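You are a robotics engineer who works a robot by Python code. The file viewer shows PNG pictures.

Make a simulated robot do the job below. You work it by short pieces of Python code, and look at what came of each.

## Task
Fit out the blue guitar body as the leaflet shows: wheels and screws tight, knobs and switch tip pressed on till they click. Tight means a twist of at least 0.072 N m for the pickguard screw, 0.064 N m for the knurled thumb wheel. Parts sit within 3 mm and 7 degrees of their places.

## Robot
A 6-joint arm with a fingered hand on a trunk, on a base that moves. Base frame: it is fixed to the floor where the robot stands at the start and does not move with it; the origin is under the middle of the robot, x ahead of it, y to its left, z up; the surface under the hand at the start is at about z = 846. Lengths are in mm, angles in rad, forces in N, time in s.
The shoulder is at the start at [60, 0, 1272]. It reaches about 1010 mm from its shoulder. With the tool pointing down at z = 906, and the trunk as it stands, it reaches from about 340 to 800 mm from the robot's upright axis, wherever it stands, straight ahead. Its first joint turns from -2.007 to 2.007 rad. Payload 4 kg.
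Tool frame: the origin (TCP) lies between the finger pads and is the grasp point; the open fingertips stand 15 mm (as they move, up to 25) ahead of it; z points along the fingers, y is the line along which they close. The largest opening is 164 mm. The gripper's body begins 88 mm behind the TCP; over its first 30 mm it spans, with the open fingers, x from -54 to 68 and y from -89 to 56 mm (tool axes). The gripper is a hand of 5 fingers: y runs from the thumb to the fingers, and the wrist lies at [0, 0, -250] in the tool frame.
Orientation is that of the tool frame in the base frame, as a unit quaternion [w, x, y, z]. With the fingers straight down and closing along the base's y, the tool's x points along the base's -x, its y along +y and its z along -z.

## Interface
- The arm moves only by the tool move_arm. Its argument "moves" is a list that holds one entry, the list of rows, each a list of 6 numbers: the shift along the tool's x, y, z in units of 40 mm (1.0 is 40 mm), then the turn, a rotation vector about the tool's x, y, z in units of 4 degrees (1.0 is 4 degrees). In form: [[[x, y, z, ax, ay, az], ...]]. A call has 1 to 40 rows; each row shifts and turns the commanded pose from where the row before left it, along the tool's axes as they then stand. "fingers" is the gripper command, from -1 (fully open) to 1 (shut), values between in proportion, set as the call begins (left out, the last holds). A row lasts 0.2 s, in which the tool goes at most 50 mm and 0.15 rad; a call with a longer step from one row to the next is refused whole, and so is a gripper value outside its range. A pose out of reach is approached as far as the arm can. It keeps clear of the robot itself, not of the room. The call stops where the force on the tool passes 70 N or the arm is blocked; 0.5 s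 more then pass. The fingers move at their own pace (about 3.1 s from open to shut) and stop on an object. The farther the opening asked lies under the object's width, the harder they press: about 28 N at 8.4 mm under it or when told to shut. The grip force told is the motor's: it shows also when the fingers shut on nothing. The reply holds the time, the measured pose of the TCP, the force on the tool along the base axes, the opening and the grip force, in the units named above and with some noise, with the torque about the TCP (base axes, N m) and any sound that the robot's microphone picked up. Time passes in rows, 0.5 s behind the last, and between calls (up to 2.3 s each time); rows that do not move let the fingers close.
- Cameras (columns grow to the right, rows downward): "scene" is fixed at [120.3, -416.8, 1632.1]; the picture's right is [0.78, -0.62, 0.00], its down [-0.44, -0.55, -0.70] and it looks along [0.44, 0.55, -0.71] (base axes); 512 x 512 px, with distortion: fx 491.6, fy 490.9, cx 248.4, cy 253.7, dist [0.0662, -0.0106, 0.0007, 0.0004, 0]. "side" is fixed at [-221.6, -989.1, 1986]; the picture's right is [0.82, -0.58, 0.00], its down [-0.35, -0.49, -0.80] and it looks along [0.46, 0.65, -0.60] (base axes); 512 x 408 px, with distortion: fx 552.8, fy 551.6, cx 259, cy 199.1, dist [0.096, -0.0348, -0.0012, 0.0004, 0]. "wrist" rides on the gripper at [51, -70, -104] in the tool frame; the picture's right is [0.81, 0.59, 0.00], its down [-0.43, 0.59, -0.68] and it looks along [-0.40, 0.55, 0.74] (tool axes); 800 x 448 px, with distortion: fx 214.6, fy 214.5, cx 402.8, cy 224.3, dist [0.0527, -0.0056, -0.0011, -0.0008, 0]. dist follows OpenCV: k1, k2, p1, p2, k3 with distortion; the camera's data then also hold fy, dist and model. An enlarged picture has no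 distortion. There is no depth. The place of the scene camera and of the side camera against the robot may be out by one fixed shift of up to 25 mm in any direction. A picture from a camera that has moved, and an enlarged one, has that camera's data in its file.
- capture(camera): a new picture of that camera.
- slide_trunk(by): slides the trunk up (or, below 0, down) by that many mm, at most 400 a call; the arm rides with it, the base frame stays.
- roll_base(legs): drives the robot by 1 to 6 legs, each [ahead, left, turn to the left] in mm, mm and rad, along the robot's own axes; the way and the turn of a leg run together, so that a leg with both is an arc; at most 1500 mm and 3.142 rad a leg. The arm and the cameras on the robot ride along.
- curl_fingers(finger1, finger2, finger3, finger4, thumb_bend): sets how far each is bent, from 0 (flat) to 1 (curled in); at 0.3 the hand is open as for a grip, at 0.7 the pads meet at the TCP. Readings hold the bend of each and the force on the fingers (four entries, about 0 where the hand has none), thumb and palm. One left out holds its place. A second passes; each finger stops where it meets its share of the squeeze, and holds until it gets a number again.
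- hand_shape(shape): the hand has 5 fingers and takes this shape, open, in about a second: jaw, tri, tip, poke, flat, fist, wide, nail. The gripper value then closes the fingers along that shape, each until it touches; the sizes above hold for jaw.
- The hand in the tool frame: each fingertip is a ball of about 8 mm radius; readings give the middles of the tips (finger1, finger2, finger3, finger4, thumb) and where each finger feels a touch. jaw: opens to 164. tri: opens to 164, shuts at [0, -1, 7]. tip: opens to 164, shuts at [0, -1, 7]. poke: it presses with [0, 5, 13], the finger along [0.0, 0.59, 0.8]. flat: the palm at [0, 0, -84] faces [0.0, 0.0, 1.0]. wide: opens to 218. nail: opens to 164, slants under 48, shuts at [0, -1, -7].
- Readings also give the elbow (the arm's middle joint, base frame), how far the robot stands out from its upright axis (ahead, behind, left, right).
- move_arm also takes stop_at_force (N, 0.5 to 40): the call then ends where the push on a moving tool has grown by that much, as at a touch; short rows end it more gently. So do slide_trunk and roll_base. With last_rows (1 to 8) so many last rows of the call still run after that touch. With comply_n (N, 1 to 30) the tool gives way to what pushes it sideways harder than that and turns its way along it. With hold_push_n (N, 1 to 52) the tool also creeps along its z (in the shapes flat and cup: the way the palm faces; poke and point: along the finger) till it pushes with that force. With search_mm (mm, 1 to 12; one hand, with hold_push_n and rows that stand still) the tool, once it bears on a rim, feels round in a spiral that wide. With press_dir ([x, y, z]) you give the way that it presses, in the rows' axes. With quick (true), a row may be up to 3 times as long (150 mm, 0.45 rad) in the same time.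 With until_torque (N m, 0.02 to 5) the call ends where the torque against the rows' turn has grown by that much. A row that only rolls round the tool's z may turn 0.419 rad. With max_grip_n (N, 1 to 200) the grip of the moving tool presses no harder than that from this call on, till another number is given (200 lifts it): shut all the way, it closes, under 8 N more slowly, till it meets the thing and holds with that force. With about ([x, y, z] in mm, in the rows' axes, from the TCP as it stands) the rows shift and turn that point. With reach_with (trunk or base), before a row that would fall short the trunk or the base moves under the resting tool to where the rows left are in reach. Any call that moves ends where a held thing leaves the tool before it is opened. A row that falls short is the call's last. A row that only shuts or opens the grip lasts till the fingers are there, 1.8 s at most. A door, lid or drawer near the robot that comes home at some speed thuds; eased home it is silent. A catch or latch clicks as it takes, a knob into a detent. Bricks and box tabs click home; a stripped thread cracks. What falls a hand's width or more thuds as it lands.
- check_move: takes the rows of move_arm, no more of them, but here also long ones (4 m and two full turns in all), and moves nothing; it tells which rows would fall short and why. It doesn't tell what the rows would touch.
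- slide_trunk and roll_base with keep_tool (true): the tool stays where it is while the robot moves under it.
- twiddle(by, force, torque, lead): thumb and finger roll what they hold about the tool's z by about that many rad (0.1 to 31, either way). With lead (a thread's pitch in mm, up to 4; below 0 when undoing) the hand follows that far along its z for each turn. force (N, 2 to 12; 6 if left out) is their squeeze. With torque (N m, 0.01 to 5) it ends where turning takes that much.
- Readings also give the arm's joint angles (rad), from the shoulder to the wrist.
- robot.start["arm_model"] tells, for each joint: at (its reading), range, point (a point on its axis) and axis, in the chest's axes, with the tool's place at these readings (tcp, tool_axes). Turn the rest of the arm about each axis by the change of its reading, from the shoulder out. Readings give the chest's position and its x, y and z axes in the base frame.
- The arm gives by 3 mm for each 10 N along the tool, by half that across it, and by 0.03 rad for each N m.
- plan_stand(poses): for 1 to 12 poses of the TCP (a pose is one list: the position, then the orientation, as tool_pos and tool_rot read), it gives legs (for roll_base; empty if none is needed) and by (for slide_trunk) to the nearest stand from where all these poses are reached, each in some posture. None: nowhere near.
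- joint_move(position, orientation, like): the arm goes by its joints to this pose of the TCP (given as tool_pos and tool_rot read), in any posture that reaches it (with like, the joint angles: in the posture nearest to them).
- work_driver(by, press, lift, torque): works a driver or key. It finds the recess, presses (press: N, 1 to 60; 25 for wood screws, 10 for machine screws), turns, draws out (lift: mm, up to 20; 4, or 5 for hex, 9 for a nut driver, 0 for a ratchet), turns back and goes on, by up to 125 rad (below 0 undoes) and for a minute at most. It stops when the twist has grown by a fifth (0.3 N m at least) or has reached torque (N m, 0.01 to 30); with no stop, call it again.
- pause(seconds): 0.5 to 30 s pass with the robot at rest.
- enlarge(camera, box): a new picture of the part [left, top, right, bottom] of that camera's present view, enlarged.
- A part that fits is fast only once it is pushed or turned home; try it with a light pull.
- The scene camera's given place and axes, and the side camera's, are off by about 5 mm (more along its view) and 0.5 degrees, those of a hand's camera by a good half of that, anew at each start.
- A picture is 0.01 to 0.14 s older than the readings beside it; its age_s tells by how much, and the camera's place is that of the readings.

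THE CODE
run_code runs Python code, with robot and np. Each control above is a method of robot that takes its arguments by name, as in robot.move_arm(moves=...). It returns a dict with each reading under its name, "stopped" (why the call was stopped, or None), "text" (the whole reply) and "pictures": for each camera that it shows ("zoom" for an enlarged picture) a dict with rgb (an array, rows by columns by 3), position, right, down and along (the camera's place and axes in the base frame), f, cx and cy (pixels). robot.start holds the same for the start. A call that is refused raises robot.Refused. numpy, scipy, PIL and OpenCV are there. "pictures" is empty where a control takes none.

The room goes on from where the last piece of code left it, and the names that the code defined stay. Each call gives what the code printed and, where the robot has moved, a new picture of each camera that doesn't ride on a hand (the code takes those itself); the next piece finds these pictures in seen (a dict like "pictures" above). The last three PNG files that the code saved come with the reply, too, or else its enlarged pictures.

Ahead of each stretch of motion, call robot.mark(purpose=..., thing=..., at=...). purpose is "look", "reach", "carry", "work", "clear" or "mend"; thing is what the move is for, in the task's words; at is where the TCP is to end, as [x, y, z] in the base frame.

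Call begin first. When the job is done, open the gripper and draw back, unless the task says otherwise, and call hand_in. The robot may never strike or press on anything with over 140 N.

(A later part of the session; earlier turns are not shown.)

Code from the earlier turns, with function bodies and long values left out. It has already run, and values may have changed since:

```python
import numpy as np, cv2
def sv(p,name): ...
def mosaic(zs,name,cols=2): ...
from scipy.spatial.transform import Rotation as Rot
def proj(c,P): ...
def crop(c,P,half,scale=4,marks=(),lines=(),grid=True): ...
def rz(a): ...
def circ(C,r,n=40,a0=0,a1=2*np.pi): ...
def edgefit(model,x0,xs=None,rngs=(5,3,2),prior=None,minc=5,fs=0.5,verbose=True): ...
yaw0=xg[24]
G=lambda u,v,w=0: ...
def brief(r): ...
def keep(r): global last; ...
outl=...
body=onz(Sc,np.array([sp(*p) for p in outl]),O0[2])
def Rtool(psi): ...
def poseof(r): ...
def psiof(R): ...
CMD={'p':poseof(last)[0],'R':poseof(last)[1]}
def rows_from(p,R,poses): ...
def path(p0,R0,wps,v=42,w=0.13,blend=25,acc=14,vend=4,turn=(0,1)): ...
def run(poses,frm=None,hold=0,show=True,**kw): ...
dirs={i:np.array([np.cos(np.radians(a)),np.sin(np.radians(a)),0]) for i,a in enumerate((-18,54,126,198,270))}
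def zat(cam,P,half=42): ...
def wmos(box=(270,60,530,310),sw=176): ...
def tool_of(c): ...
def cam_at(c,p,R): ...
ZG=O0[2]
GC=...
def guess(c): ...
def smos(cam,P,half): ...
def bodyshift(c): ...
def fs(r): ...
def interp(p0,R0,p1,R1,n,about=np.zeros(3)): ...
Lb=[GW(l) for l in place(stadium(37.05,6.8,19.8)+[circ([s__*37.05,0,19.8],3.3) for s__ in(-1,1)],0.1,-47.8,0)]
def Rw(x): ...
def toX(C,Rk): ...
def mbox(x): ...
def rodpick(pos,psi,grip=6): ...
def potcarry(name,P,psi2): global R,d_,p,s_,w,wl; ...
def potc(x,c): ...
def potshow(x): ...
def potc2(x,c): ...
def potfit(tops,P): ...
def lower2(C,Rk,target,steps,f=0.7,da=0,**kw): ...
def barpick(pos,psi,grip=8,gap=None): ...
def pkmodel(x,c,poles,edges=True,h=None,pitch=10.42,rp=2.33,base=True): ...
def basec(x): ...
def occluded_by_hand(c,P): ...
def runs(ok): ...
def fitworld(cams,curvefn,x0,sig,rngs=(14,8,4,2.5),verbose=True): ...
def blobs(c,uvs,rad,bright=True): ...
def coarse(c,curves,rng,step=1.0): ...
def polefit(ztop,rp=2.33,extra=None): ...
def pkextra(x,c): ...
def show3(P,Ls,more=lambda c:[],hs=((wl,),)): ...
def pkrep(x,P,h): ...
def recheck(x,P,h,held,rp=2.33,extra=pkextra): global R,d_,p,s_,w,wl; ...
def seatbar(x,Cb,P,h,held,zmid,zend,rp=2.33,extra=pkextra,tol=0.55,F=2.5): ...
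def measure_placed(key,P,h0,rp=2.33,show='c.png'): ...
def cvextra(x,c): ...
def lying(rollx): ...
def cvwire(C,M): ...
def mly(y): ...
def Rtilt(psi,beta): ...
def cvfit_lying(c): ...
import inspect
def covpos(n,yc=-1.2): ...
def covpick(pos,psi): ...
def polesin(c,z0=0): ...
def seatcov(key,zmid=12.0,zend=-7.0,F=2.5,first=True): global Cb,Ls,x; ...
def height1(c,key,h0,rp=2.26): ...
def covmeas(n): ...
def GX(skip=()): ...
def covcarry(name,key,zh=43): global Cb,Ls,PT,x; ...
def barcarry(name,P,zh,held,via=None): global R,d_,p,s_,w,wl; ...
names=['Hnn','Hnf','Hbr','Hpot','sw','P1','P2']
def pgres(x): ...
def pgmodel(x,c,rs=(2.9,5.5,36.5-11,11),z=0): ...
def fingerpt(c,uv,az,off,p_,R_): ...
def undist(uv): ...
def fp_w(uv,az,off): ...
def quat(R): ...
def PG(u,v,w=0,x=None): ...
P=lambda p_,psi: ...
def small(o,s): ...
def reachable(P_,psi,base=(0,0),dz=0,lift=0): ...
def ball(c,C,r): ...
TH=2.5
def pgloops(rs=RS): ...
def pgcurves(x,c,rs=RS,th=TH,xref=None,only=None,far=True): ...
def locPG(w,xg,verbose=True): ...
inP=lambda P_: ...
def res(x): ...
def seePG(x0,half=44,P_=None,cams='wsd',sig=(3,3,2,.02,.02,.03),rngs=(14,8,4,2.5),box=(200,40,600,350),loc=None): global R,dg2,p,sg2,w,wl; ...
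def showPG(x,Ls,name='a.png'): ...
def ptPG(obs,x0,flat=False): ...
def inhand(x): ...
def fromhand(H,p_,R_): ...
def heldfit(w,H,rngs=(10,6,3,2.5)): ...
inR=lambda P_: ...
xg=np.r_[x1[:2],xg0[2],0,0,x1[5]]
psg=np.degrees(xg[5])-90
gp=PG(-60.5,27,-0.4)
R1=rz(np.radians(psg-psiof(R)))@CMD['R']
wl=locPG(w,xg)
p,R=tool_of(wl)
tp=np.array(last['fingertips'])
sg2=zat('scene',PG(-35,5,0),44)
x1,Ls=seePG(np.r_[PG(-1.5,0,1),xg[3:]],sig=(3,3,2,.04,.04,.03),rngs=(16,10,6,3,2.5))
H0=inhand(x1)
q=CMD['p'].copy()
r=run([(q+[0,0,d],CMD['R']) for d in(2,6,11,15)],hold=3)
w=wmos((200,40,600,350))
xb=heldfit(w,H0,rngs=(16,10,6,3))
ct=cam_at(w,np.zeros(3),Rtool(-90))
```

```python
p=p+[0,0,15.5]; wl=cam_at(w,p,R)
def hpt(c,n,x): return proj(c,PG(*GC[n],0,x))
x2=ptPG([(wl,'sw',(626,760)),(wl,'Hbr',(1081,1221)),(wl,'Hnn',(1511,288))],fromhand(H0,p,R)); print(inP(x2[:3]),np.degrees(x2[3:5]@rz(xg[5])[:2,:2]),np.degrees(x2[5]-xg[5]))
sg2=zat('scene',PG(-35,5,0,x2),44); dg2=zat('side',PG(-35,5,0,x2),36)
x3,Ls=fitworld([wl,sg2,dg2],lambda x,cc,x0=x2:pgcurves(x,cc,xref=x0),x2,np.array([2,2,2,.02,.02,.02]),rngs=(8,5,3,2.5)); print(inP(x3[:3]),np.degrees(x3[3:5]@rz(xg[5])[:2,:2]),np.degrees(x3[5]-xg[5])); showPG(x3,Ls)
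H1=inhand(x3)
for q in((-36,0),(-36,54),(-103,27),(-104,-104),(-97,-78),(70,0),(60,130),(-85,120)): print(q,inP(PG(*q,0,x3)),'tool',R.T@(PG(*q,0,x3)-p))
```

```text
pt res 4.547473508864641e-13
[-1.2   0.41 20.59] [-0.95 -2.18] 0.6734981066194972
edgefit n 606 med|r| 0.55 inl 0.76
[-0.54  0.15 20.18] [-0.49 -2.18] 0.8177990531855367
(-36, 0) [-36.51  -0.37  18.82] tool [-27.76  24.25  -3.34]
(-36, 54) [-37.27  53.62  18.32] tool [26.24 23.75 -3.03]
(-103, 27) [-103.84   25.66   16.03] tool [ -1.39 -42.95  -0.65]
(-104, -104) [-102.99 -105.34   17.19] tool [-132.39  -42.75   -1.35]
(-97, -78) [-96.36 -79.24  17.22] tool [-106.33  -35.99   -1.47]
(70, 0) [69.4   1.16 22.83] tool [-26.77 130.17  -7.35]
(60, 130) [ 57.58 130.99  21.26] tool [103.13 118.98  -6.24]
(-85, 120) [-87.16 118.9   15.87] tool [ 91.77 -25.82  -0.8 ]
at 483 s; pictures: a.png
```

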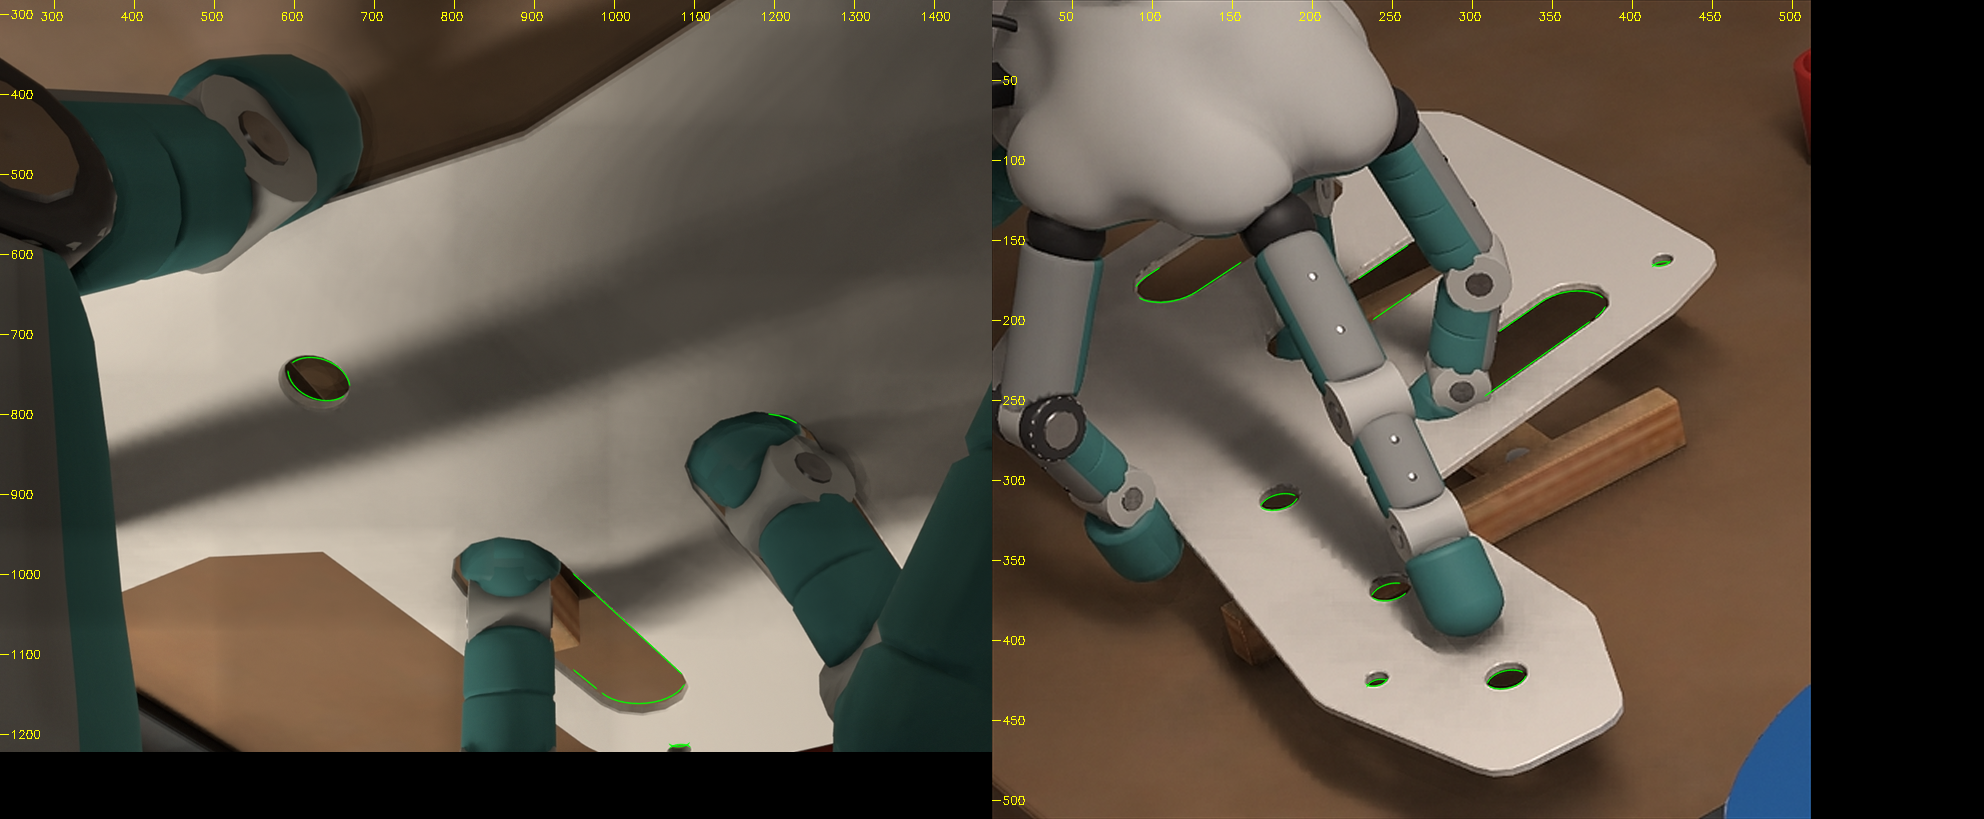

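```python
xb=heldfit(w,H1); r=keep(robot.pause(seconds=2)); fs(r); print(r['wrist_force'])
w=wmos((200,40,600,350)); xc=heldfit(w,H1); print(xc[:3]-xb[:3],np.degrees(xc[3:]-xb[3:]))
ct=cam_at(w,np.zeros(3),Rtool(-90)); sv(crop(ct,[0,0,0.],(700,520),0.9,lines=pgcurves(xc,ct)),'a.png')
```

```text
edgefit n 119 med|r| 0.79 inl 0.61
in hand [ 59.63 -27.05   5.35] [-1.06 -1.88  0.32]
   bend [0.02, 0.57, 0.57, 0.0, 0.5] forces [0.1, 0.8, 1.4, 0.1, 1.8, 0.0] tips [[110.4, -37.0, -10.6], [21.1, 27.4, 6.6], [-20.9, 25.8, 7.3], [-111.3, -36.9, -11.0], [-0.4, -50.2, 7.4]] touch [None, [19.9, 26.6, -0.4], [-20.5, 25.2, -0.9], None, [-1.7, -44.0, 2.5]]
[-1.1, 0.5, -0.5]
edgefit n 120 med|r| 0.78 inl 0.60
in hand [ 59.65 -27.06   5.34] [-1.03 -1.9   0.33]
[ 0.02 -0.01 -0.01] [ 0.03 -0.02  0.01]
at 485 s; pictures: scene, side, a.png
```

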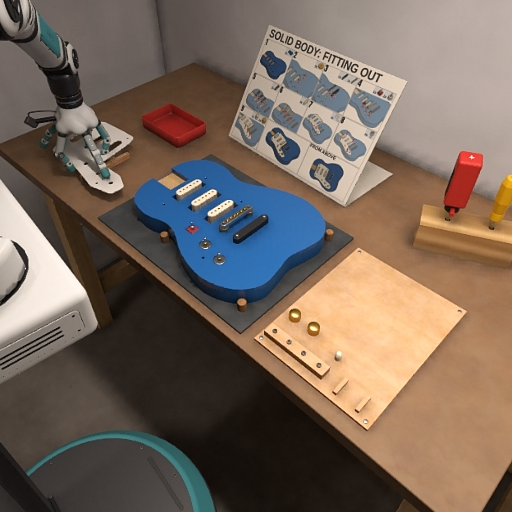

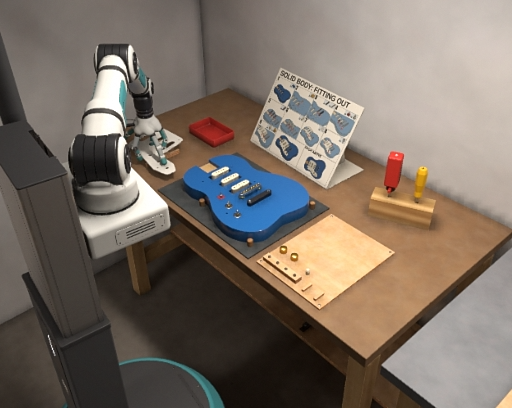

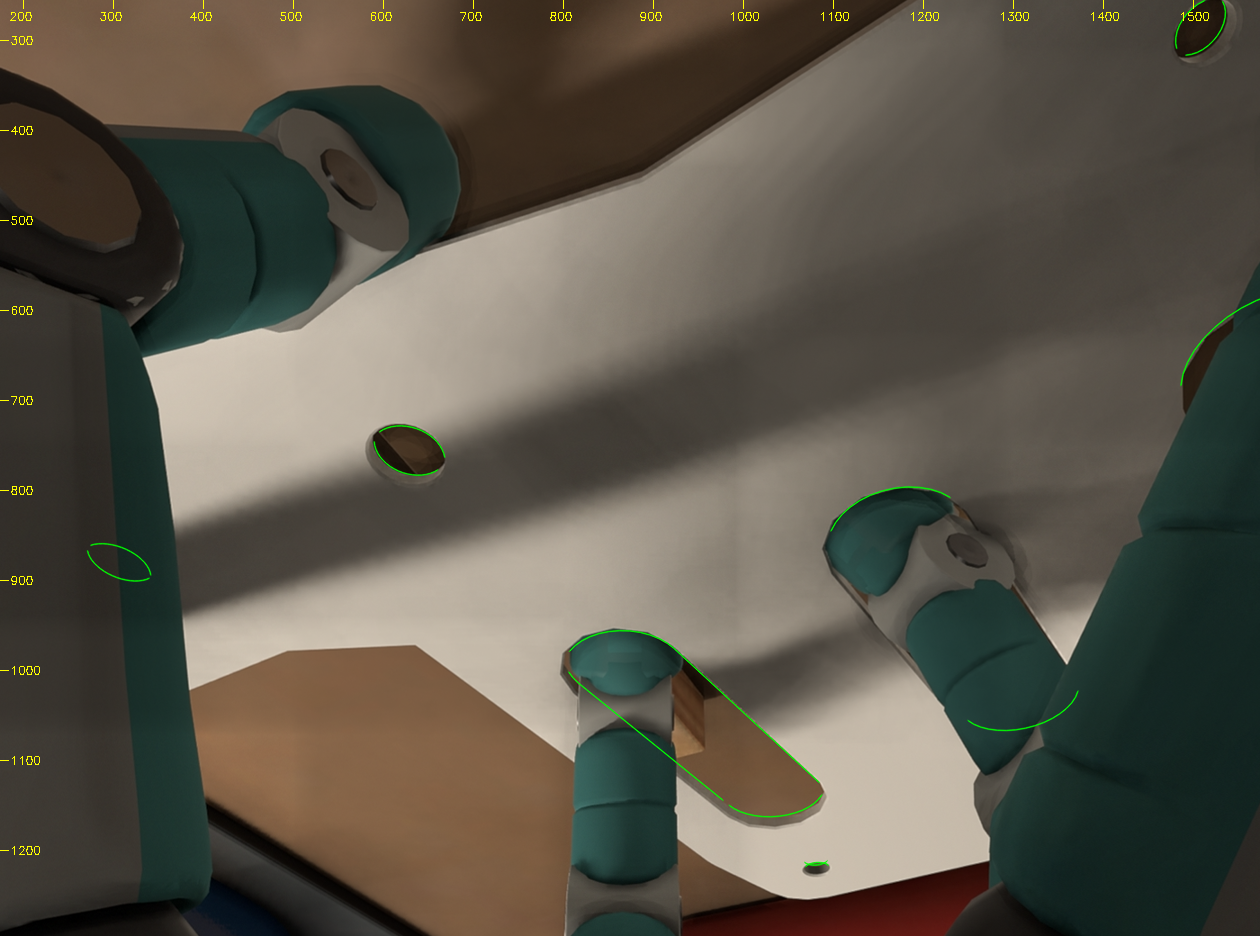

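```python
H1=(Rtool(-90).T@xc[:3],Rtool(-90).T@Rw(xc)); H1=((H1[0]+inhand(x3)[0])/2,Rot.from_matrix([H1[1],inhand(x3)[1]]).mean().as_matrix())
def platepose(T,h,du=0,dv=0):
    """plate tilted by T (left side down); its underside at the fingers' line (u=-30) lies h above the body"""
    M=rz(yaw0)@Rot.from_rotvec([0,-np.radians(T),0]).as_matrix(); A=np.array([-80,-30,-TH/2])
    o=G(*A[:2]+[du,dv],0)-M@A; o[2]+=ZG+h-(o+M@[-30,27,-TH])[2]; return o,M
def handfor(o,M,H): Rh=M@H[1].T; return o-Rh@H[0],Rh
ph,Rh=handfor(*platepose(10,48),H1); pe,Re=handfor(*platepose(10,28.5),H1); print(ph,pe,psiof(Rh),Rh[:,2])
robot.mark(purpose='carry',thing='pickguard',at=list(pe))
CMD['p']=p.copy(); q=CMD['p'].copy()
ps=path(CMD['p'],CMD['R'],{'p':[[q[0],q[1],962],[ph[0]-3,ph[1]+12,968],ph],'R':Rh},v=30,blend=35,acc=5,turn=(0.25,0.95))
print(len(ps),robot.check_move(moves=[rows_from(CMD['p'],CMD['R'],ps)])['text'][:200])
r=run(ps,hold=2); fs(r)
w=wmos((170,20,640,380)); sv(small(w,0.7),'a.png')
```

```text
[530.57 280.88 936.52] [530.57 280.88 917.02] -83.46854435199798 [ 0.14  0.03 -0.99]
22 every row is in reach
fingertips at the last pose, as now bent (base frame): [[477.0, 390.0, 939.0], [553.0, 308.0, 928.0], [557.0, 266.0, 928.0], [503.0, 168.0, 936.0], [480.0, 278.0, 918.0]]
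t 489.7 pos [527.6 282.2 932.3] psi -83.6 z-axis [0.131, 0.027, -0.991] F [-0.1, 0.3, -1.4] T [0.0, 0.04, 0.0] gap 98.4 grip 1.8 stopped: None
   bend [0.02, 0.57, 0.57, 0.0, 0.5] forces [0.0, 0.7, 1.4, 0.1, 1.8, 0.0] tips [[110.4, -37.0, -10.6], [21.1, 27.4, 6.6], [-20.9, 25.8, 7.3], [-111.3, -36.9, -11.0], [0.1, -48.8, 7.3]] touch [None, [19.3, 27.6, -1.0], [-20.3, 26.4, -0.1], None, [-2.7, -44.0, 1.6]]
at 490 s; pictures: scene, side, a.png
```

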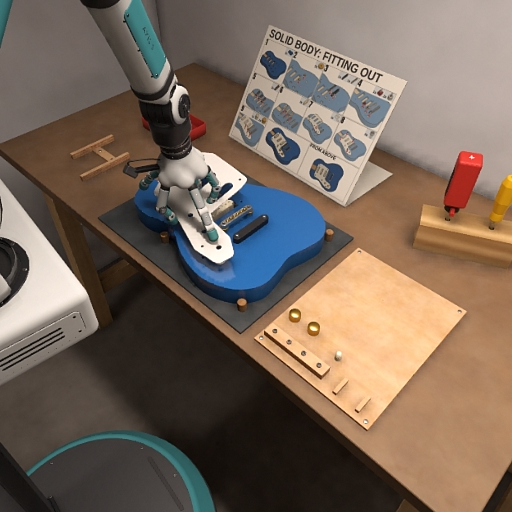

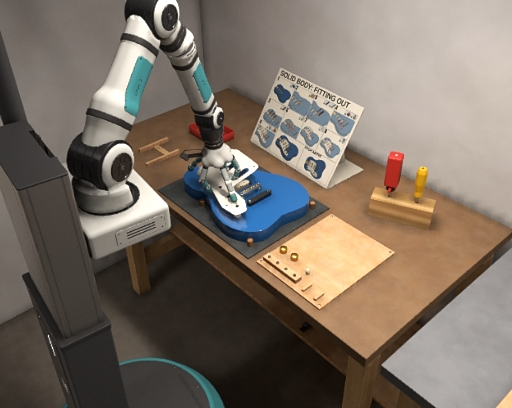

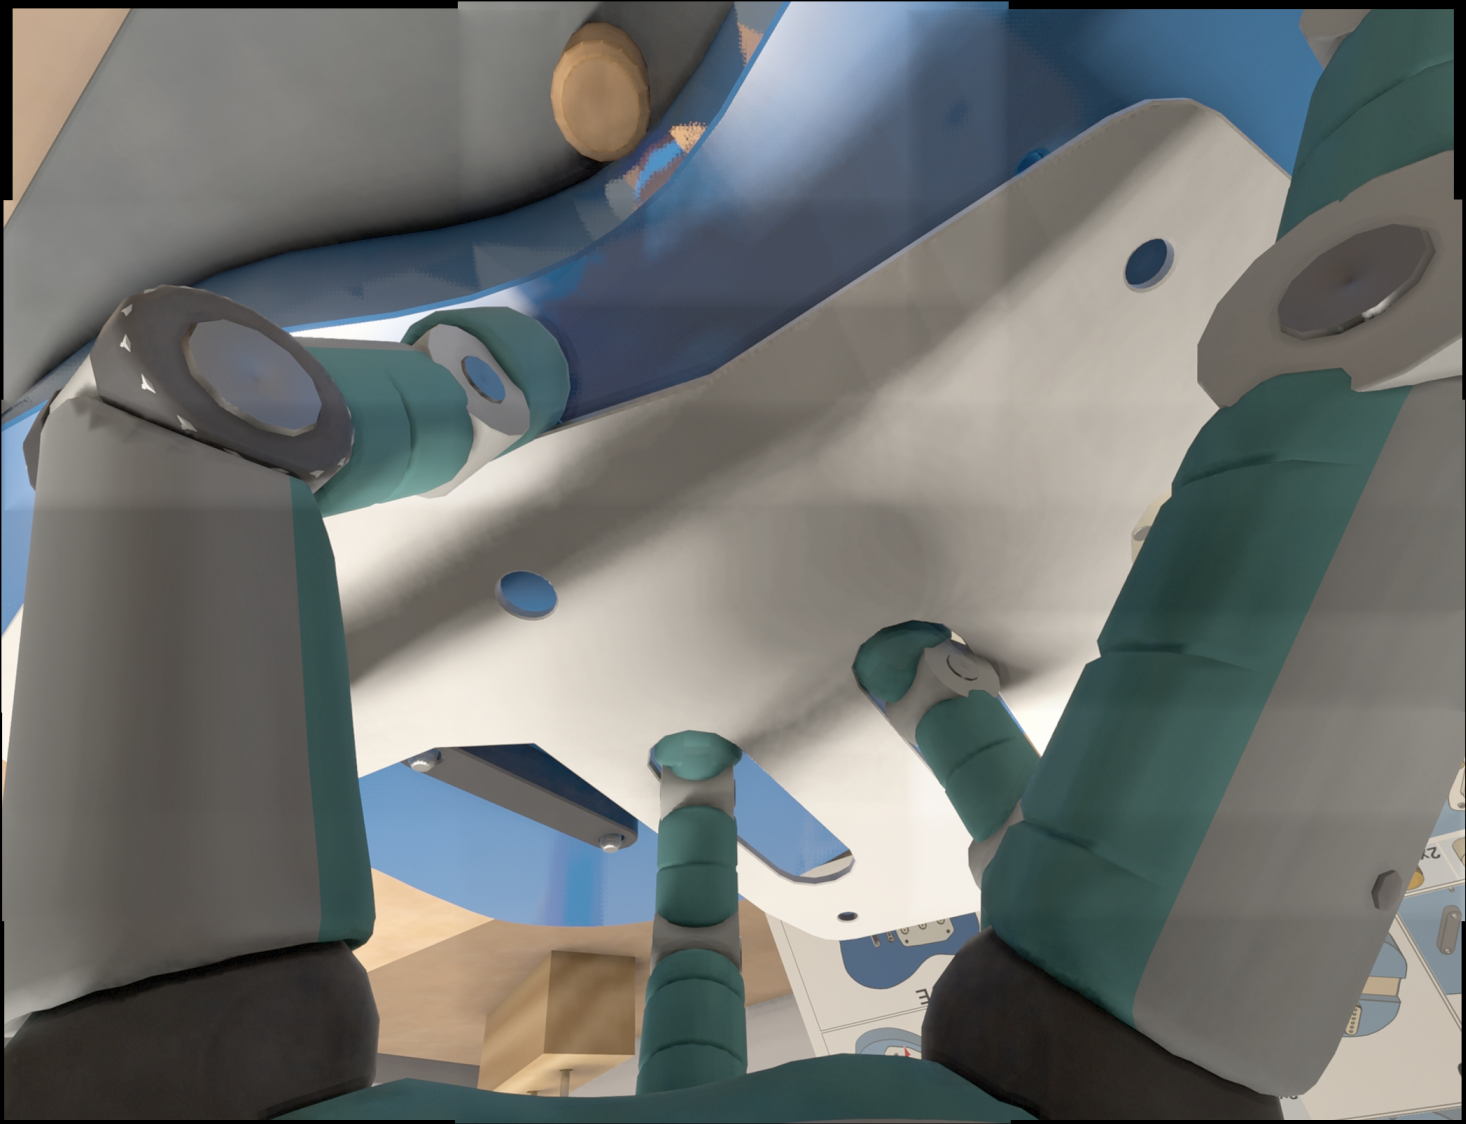

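```python
print(type(outl),np.shape(outl),type(body),np.shape(body) if not callable(body) else '', len(Lb)); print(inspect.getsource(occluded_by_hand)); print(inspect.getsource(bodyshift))
wg=guess(w); p,R=tool_of(wg); x0=fromhand(H1,p,R)
sg2=smos('scene',PG(-35,-5,-10,x0),66); dg2=smos('side',PG(-35,-5,-10,x0),54)
x4,Ls=fitworld([sg2,dg2],lambda x,cc:pgcurves(x,cc,xref=x0),x0,np.array([2,2,1,.01,.01,.02]),rngs=(8,5,3,2.5))
inG=lambda P_:(np.asarray(P_)-G(0,0,0))@rz(yaw0)
def pgrep(x):
    print(' tilt',np.degrees(x[3:5]@rz(yaw0)[:2,:2]),'yaw %.2f'%np.degrees(x[5]-yaw0))
    for n,uv in(('sw',GC['sw']),('P1',GC['P1']),('P2',GC['P2']),('b-left',(-30,0)),('m-left',(-30,54)),('n-left',(-30,108))): print('  ',n,inG(PG(*uv,-TH,x))-[*uv,0])
pgrep(x0); pgrep(x4)
H_,W_=sg2['rgb'].shape[:2]; sv(crop(sg2,[W_/2,H_/2],(W_/2,H_/2),1.6,lines=[l for c,l in Ls if c is sg2]),'a.png')
```

```text
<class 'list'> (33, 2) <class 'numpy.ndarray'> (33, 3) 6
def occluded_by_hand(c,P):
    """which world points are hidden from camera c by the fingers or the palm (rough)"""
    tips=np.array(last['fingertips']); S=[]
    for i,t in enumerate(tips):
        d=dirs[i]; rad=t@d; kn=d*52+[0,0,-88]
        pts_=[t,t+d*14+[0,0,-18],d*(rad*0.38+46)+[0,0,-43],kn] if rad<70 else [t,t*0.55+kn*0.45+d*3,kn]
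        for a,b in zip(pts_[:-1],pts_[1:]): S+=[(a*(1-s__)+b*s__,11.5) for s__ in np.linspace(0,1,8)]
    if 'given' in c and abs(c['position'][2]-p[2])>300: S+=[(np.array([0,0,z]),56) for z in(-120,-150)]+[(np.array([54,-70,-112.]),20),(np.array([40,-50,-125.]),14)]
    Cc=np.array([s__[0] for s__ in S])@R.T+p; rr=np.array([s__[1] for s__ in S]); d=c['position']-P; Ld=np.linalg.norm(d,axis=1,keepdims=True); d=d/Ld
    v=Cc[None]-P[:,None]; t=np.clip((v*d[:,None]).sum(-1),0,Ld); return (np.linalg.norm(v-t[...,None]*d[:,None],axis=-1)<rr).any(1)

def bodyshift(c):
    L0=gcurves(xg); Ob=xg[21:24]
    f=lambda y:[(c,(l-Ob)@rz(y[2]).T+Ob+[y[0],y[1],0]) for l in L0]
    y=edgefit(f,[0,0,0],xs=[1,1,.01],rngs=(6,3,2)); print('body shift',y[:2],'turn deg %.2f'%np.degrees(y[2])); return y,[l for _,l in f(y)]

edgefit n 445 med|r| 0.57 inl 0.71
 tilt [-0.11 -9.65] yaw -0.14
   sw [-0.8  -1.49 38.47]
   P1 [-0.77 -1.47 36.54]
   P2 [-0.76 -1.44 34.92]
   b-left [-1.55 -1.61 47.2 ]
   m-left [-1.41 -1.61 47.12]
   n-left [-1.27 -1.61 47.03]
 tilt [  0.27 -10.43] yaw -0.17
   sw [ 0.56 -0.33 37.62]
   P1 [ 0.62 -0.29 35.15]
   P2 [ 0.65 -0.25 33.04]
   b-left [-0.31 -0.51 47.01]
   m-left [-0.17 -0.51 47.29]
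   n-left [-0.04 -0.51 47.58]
at 490 s; pictures: a.png
```

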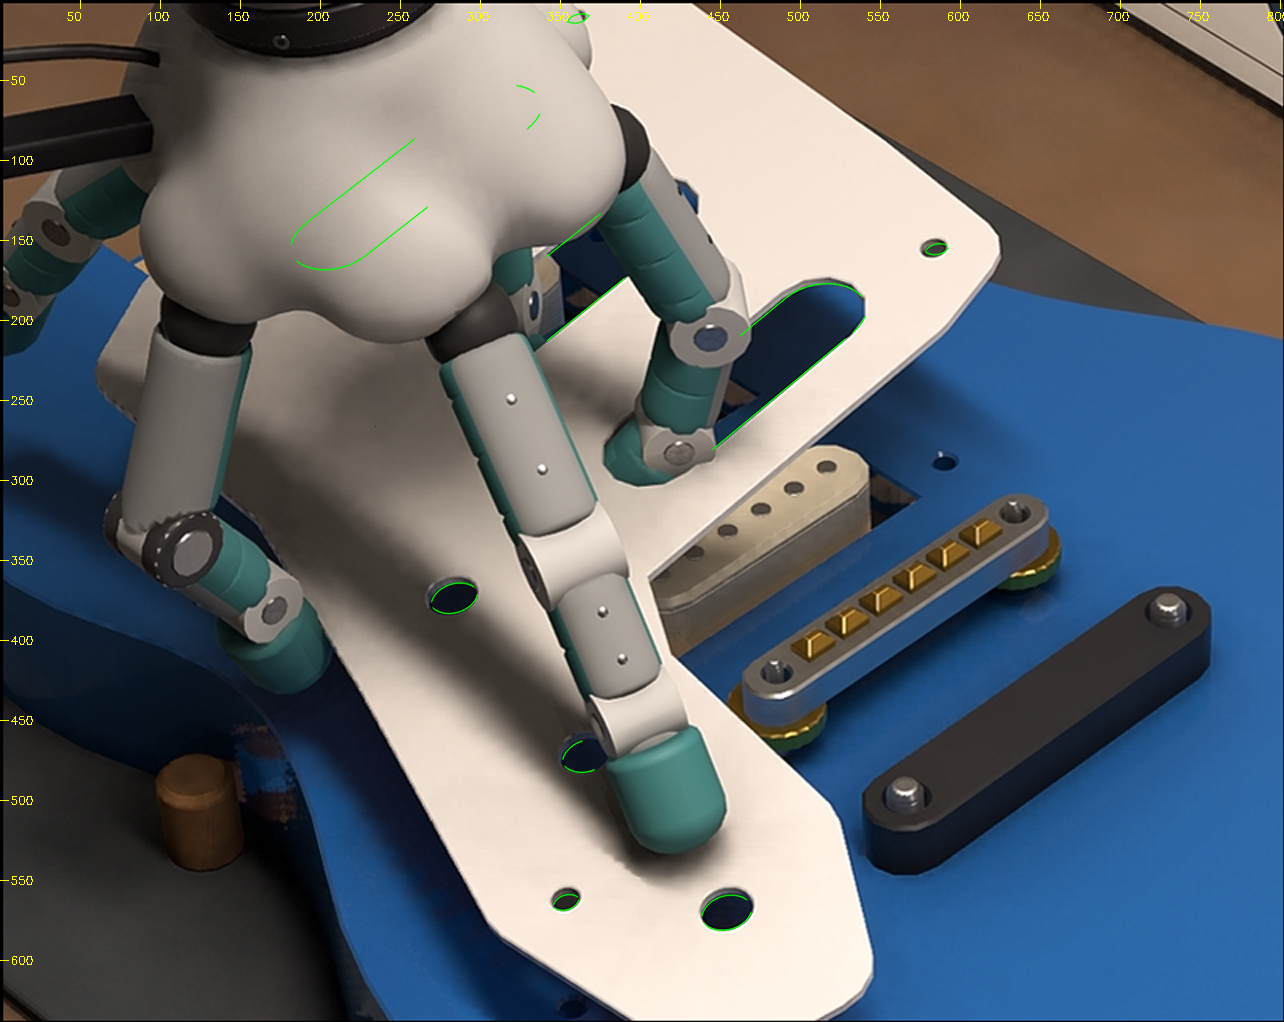

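```python
def occ2(c,P_):
    o=occluded_by_hand(c,P_)
    if abs(c['position'][2]-p[2])>300:
        Cc=np.array([[*(dirs[i][:2]*42),-108] for i in range(5)]+[[0,0,-115.]])@R.T+p; d=c['position']-P_; d/=np.linalg.norm(d,axis=1,keepdims=True)
        v=Cc[None]-P_[:,None]; o|=(np.linalg.norm(v-(v*d[:,None]).sum(-1)[...,None]*d[:,None],axis=-1)<np.array([27]*5+[50])).any(1)
    return o
def fitPG(x0,cams,sig=(1.5,1.5,.6,.01,.01,.02),rngs=(8,5,3,2.5),hand=True):
    K=[]
    for c in cams:
        hh,ww=c['rgb'].shape[:2]
        for j,L in enumerate(pgcurves(x0,c)):
            uv=proj(c,L); ok=(uv[:,0]>6)&(uv[:,1]>6)&(uv[:,0]<ww-6)&(uv[:,1]<hh-6)
            if hand: ok&=~occ2(c,L)
            K+=[(c,j,r_) for r_ in runs(ok)]
    def mod(x):
        D={id(c):pgcurves(x,c,xref=x0) for c in cams}; return [(c,D[id(c)][j][r_]) for c,j,r_ in K]
    x=edgefit(mod,x0,xs=[1,1,1,.02,.02,.02],rngs=rngs,fs=1.0,prior=lambda x:(x-x0)/np.array(sig)); return x,mod(x)
x4,Ls=fitPG(x4,[sg2,dg2]); pgrep(x4)
e=inG(PG(-80,-30,-TH/2,x4))-[-80,-30,0]; dz=inG(PG(-30,27,-TH,x4))[2]-35.5
d=rz(yaw0)@[-e[0]+0.2,-e[1]+0.1,-dz]; print(d)
q=CMD['p'].copy(); r=run([(q+d*f,CMD['R']) for f in(0.25,0.6,0.88,1)],hold=1); fs(r)
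w=wmos((200,40,600,350)); wg=guess(w); p,R=tool_of(wg); x0=x4.copy(); x0[:3]+=d
sg2=smos('scene',PG(-35,-15,-10,x0),66); dg2=smos('side',PG(-35,-15,-10,x0),54)
x5,Ls=fitPG(x0,[sg2,dg2]); pgrep(fromhand(H1,p,R)); pgrep(x5)
H_,W_=sg2['rgb'].shape[:2]; mosaic([crop(sg2,[W_/2,H_/2],(W_/2,H_/2),1.3,lines=[l for c,l in Ls if c is sg2]),crop(wg,p+R@[0,-5,0],(520,420),0.9)],'a.png')
```

```text
edgefit n 386 med|r| 0.52 inl 0.77
 tilt [  0.23 -10.34] yaw -0.10
   sw [ 0.46 -0.29 37.52]
   P1 [ 0.58 -0.26 35.12]
   P2 [ 0.68 -0.24 33.07]
   b-left [-0.39 -0.4  46.84]
   m-left [-0.32 -0.4  47.08]
   n-left [-0.25 -0.4  47.31]
[ -0.01   0.4  -11.46]
t 490.8 pos [528.8 283.7 920.5] psi -83.6 z-axis [0.131, 0.027, -0.991] F [0.3, 0.0, -0.9] T [-0.02, 0.03, -0.01] gap 98.4 grip 1.8 stopped: None
   bend [0.02, 0.57, 0.57, 0.0, 0.5] forces [0.1, 0.7, 1.5, 0.1, 1.6, 0.0] tips [[110.4, -37.0, -10.6], [21.1, 27.4, 6.6], [-20.9, 25.8, 7.3], [-111.3, -36.9, -11.0], [0.1, -48.8, 7.3]] touch [None, [18.8, 27.5, -1.1], [-19.3, 25.8, -1.5], None, [-1.8, -43.3, 1.7]]
edgefit n 389 med|r| 0.47 inl 0.79
 tilt [-0.07 -9.65] yaw -0.15
   sw [-0.07  0.01 26.86]
   P1 [-0.04  0.04 24.89]
   P2 [-0.04  0.06 23.23]
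   b-left [-0.82 -0.12 35.59]
   m-left [-0.68 -0.12 35.55]
   n-left [-0.54 -0.12 35.51]
 tilt [  0.34 -10.23] yaw -0.05
   sw [ 1.05  0.54 26.09]
   P1 [ 1.22  0.55 23.62]
   P2 [ 1.37  0.57 21.5 ]
   b-left [ 0.22  0.46 35.31]
   m-left [ 0.24  0.46 35.63]
   n-left [ 0.26  0.46 35.96]
at 491 s; pictures: scene, side
```

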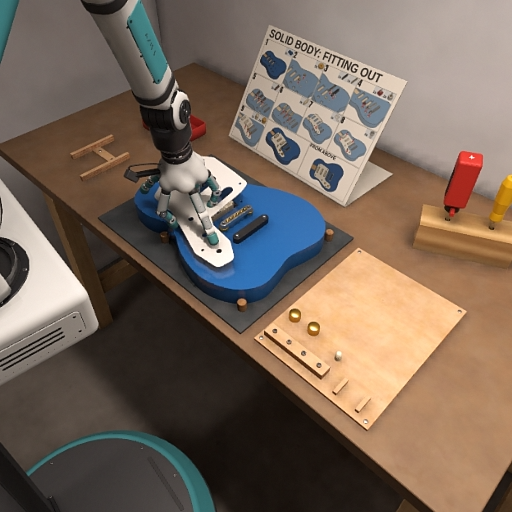

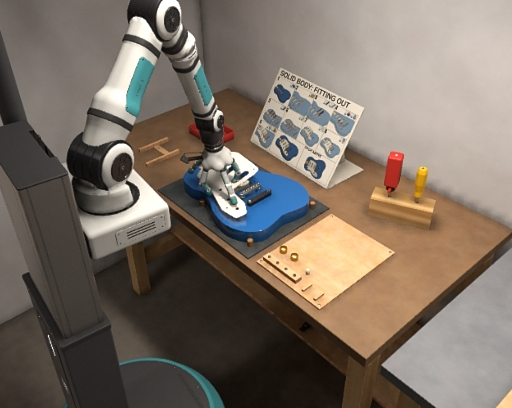

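```python
d=rz(yaw0)@[-0.7,-0.2,-7.3]; q=CMD['p'].copy(); p0_=poseof(last)[0]
r=run([(q+d*[min(1,2*f),min(1,2*f),f],CMD['R']) for f in(0.25,0.5,0.7,0.87,1)],stop_at_force=2.0); fs(r); print(poseof(r)[0]-p0_)
w=wmos((200,40,600,350)); wg=guess(w); p,R=tool_of(wg); x0=x5.copy(); x0[:3]+=d
sg2=smos('scene',PG(-35,-15,-10,x0),66); dg2=smos('side',PG(-35,-15,-10,x0),54)
x6,Ls=fitPG(x0,[sg2,dg2]); pgrep(fromhand(H1,p,R)); pgrep(x6)
H_,W_=sg2['rgb'].shape[:2]; sv(crop(sg2,[W_/2,H_/2],(W_/2,H_/2),1.6),'b.png'); sv(crop(wg,p+R@[0,-5,0],(620,420),1),'c.png')
```

```text
t 492.0 pos [527.9 284.6 914.7] psi -83.6 z-axis [0.133, 0.029, -0.991] F [-1.0, -0.7, 0.6] T [0.01, -0.03, 0.02] gap 98.4 grip 2.7 stopped: None
   bend [0.02, 0.57, 0.58, 0.0, 0.5] forces [0.0, 1.8, 2.2, 0.0, 1.8, 0.0] tips [[110.4, -37.0, -10.6], [20.0, 26.7, 6.9], [-20.9, 25.8, 7.3], [-111.3, -36.9, -11.0], [0.1, -48.8, 7.3]] touch [None, [20.9, 26.0, 8.7], [-21.7, 24.0, 3.8], None, [-2.0, -43.7, 2.9]]
[-0.9  0.9 -5.8]
edgefit n 388 med|r| 0.48 inl 0.76
 tilt [-0.05 -9.78] yaw -0.16
   sw [-1.11  0.31 19.99]
   P1 [-1.09  0.34 17.97]
   P2 [-1.09  0.37 16.28]
   b-left [-1.88  0.17 28.83]
   m-left [-1.73  0.17 28.81]
   n-left [-1.57  0.17 28.78]
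 tilt [  0.55 -10.46] yaw 0.01
   sw [-0.1   0.93 19.67]
   P1 [ 0.16  0.94 16.96]
   P2 [ 0.39  0.95 14.62]
   b-left [-0.96  0.9  29.08]
   m-left [-1.02  0.89 29.59]
   n-left [-1.08  0.89 30.11]
at 492 s; pictures: scene, side, b.png, c.png
```

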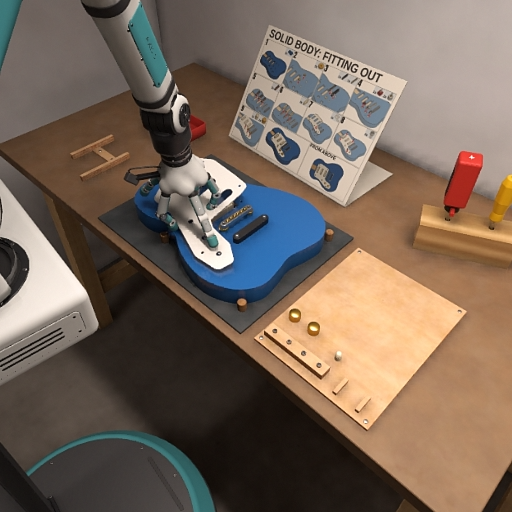

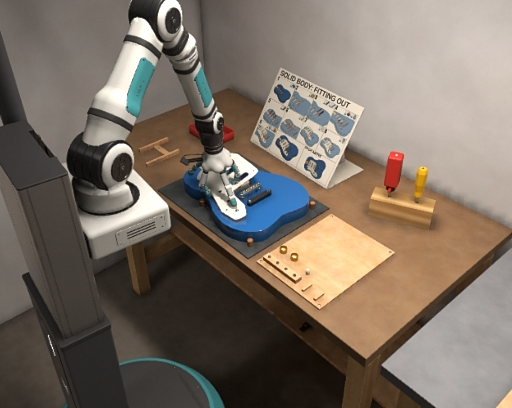

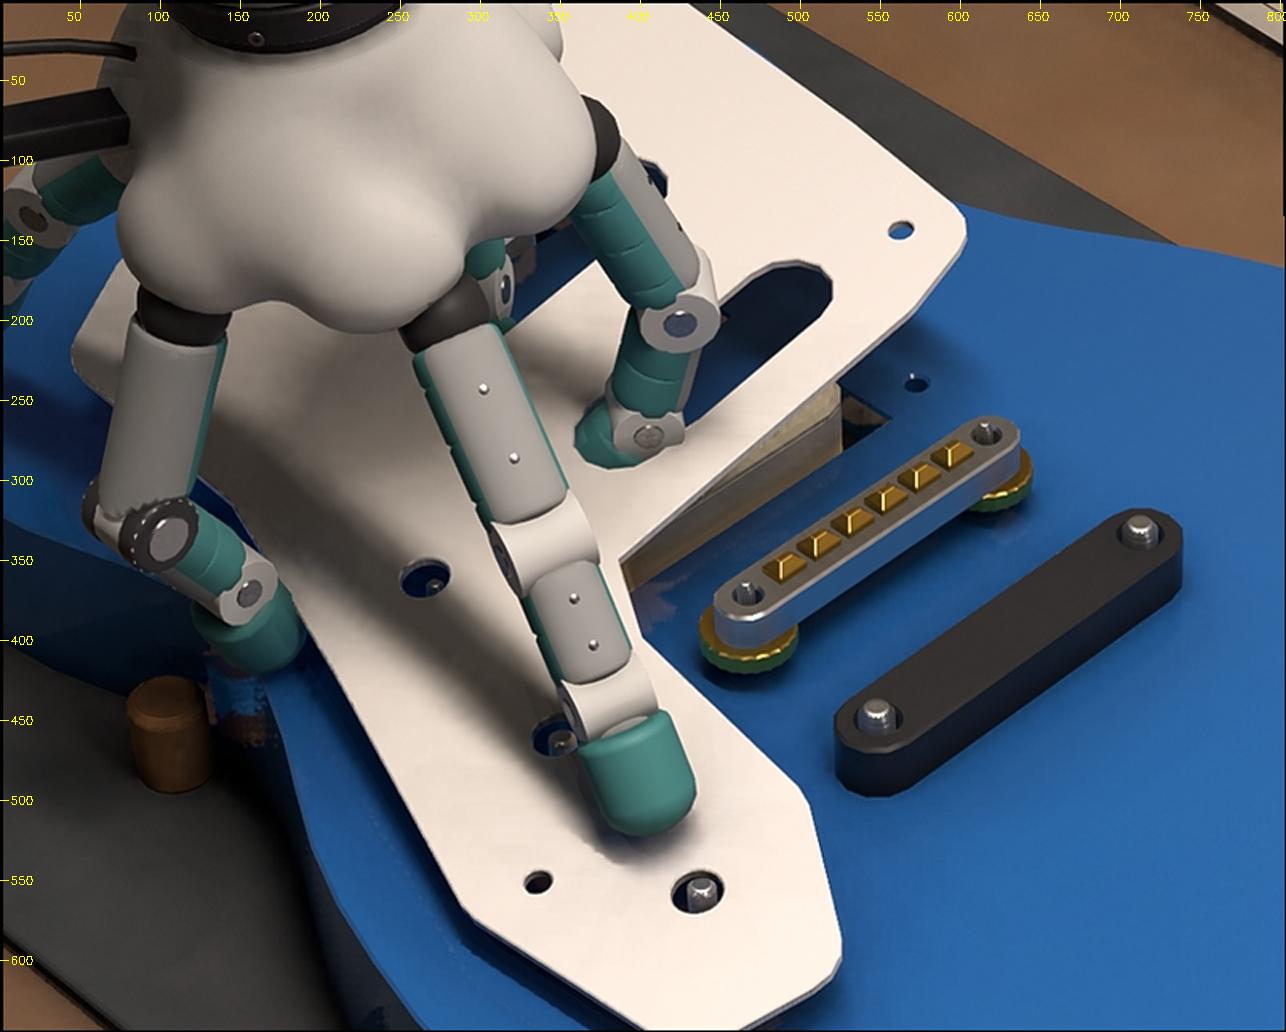

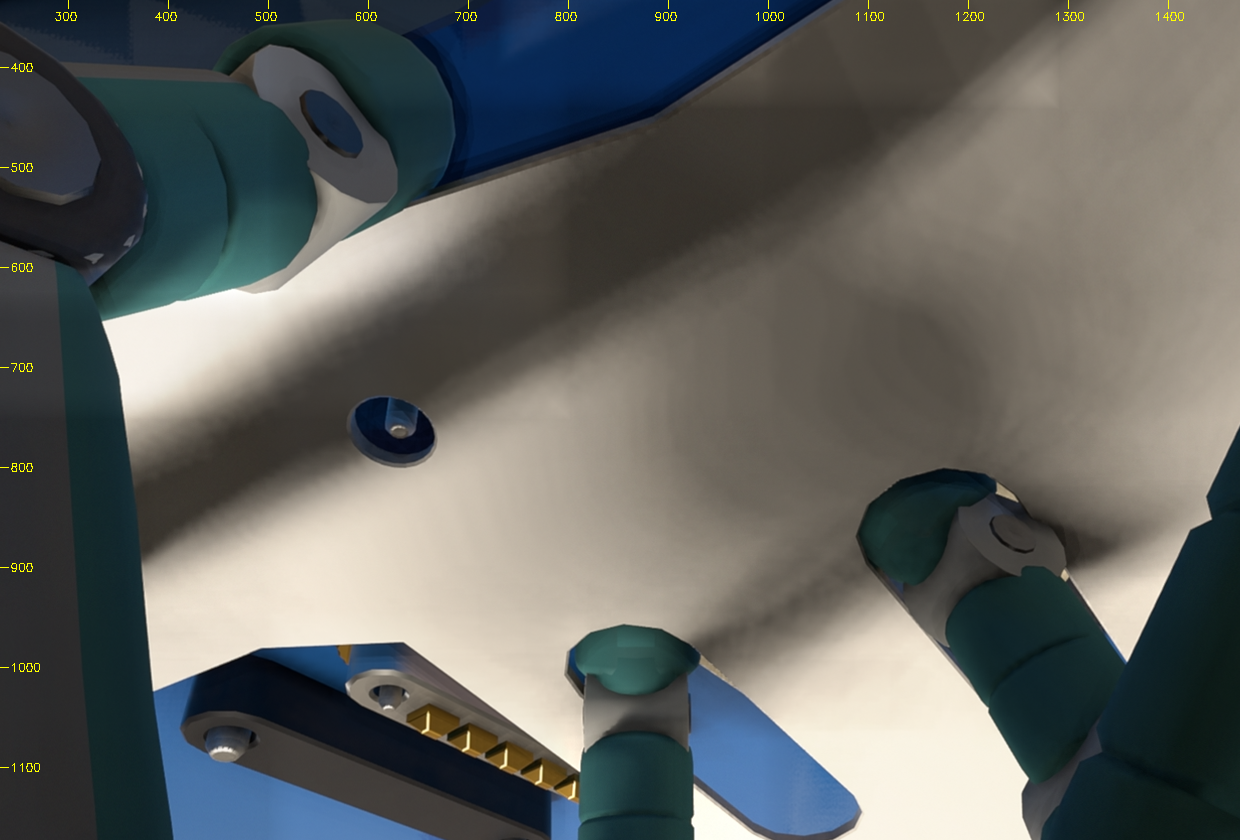

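```python
robot.mark(purpose='clear',thing='pickguard',at=list(p+[0,0,40]))
r=keep(robot.curl_fingers(finger2=0.527,finger3=0.527,thumb_bend=0.475)); brief(r); fs(r); print([l for l in r['text'].split('\n') if 'sound' in l or 'hear' in l])
w=wmos((200,40,600,350)); wg=guess(w); p,R=tool_of(wg); xN=np.r_[G(0,0,TH),0,0,yaw0]
sg2=smos('scene',G(-35,-5,10),66); dg2=smos('side',G(-35,-5,10),54)
H_,W_=sg2['rgb'].shape[:2]; sv(crop(sg2,[W_/2,H_/2],(W_/2,H_/2),1.6,lines=[circ(G(*GC[n],TH),3,20) for n in names[:4]]),'b.png'); sv(crop(wg,p+R@[0,-5,10],(720,520),0.9),'c.png')
```

```text
t 493.3 pos [528.  284.4 914.7] psi -83.8 z-axis [0.136, 0.026, -0.99] F [-0.4, 1.4, 3.9] T [-0.12, -0.18, -0.03] gap 99.0 grip 2.5 stopped: None
   bend [0.02, 0.52, 0.51, 0.0, 0.47] forces [0.0, 0.1, 4.8, 0.0, 0.2, 0.1] tips [[110.4, -37.0, -10.6], [27.1, 35.8, 7.0], [-26.5, 37.1, 8.4], [-111.3, -36.9, -11.0], [0.2, -56.0, 6.8]] touch [None, None, [-32.0, 33.9, 16.8], None, None]
[]
at 493 s; pictures: scene, side, b.png, c.png
```

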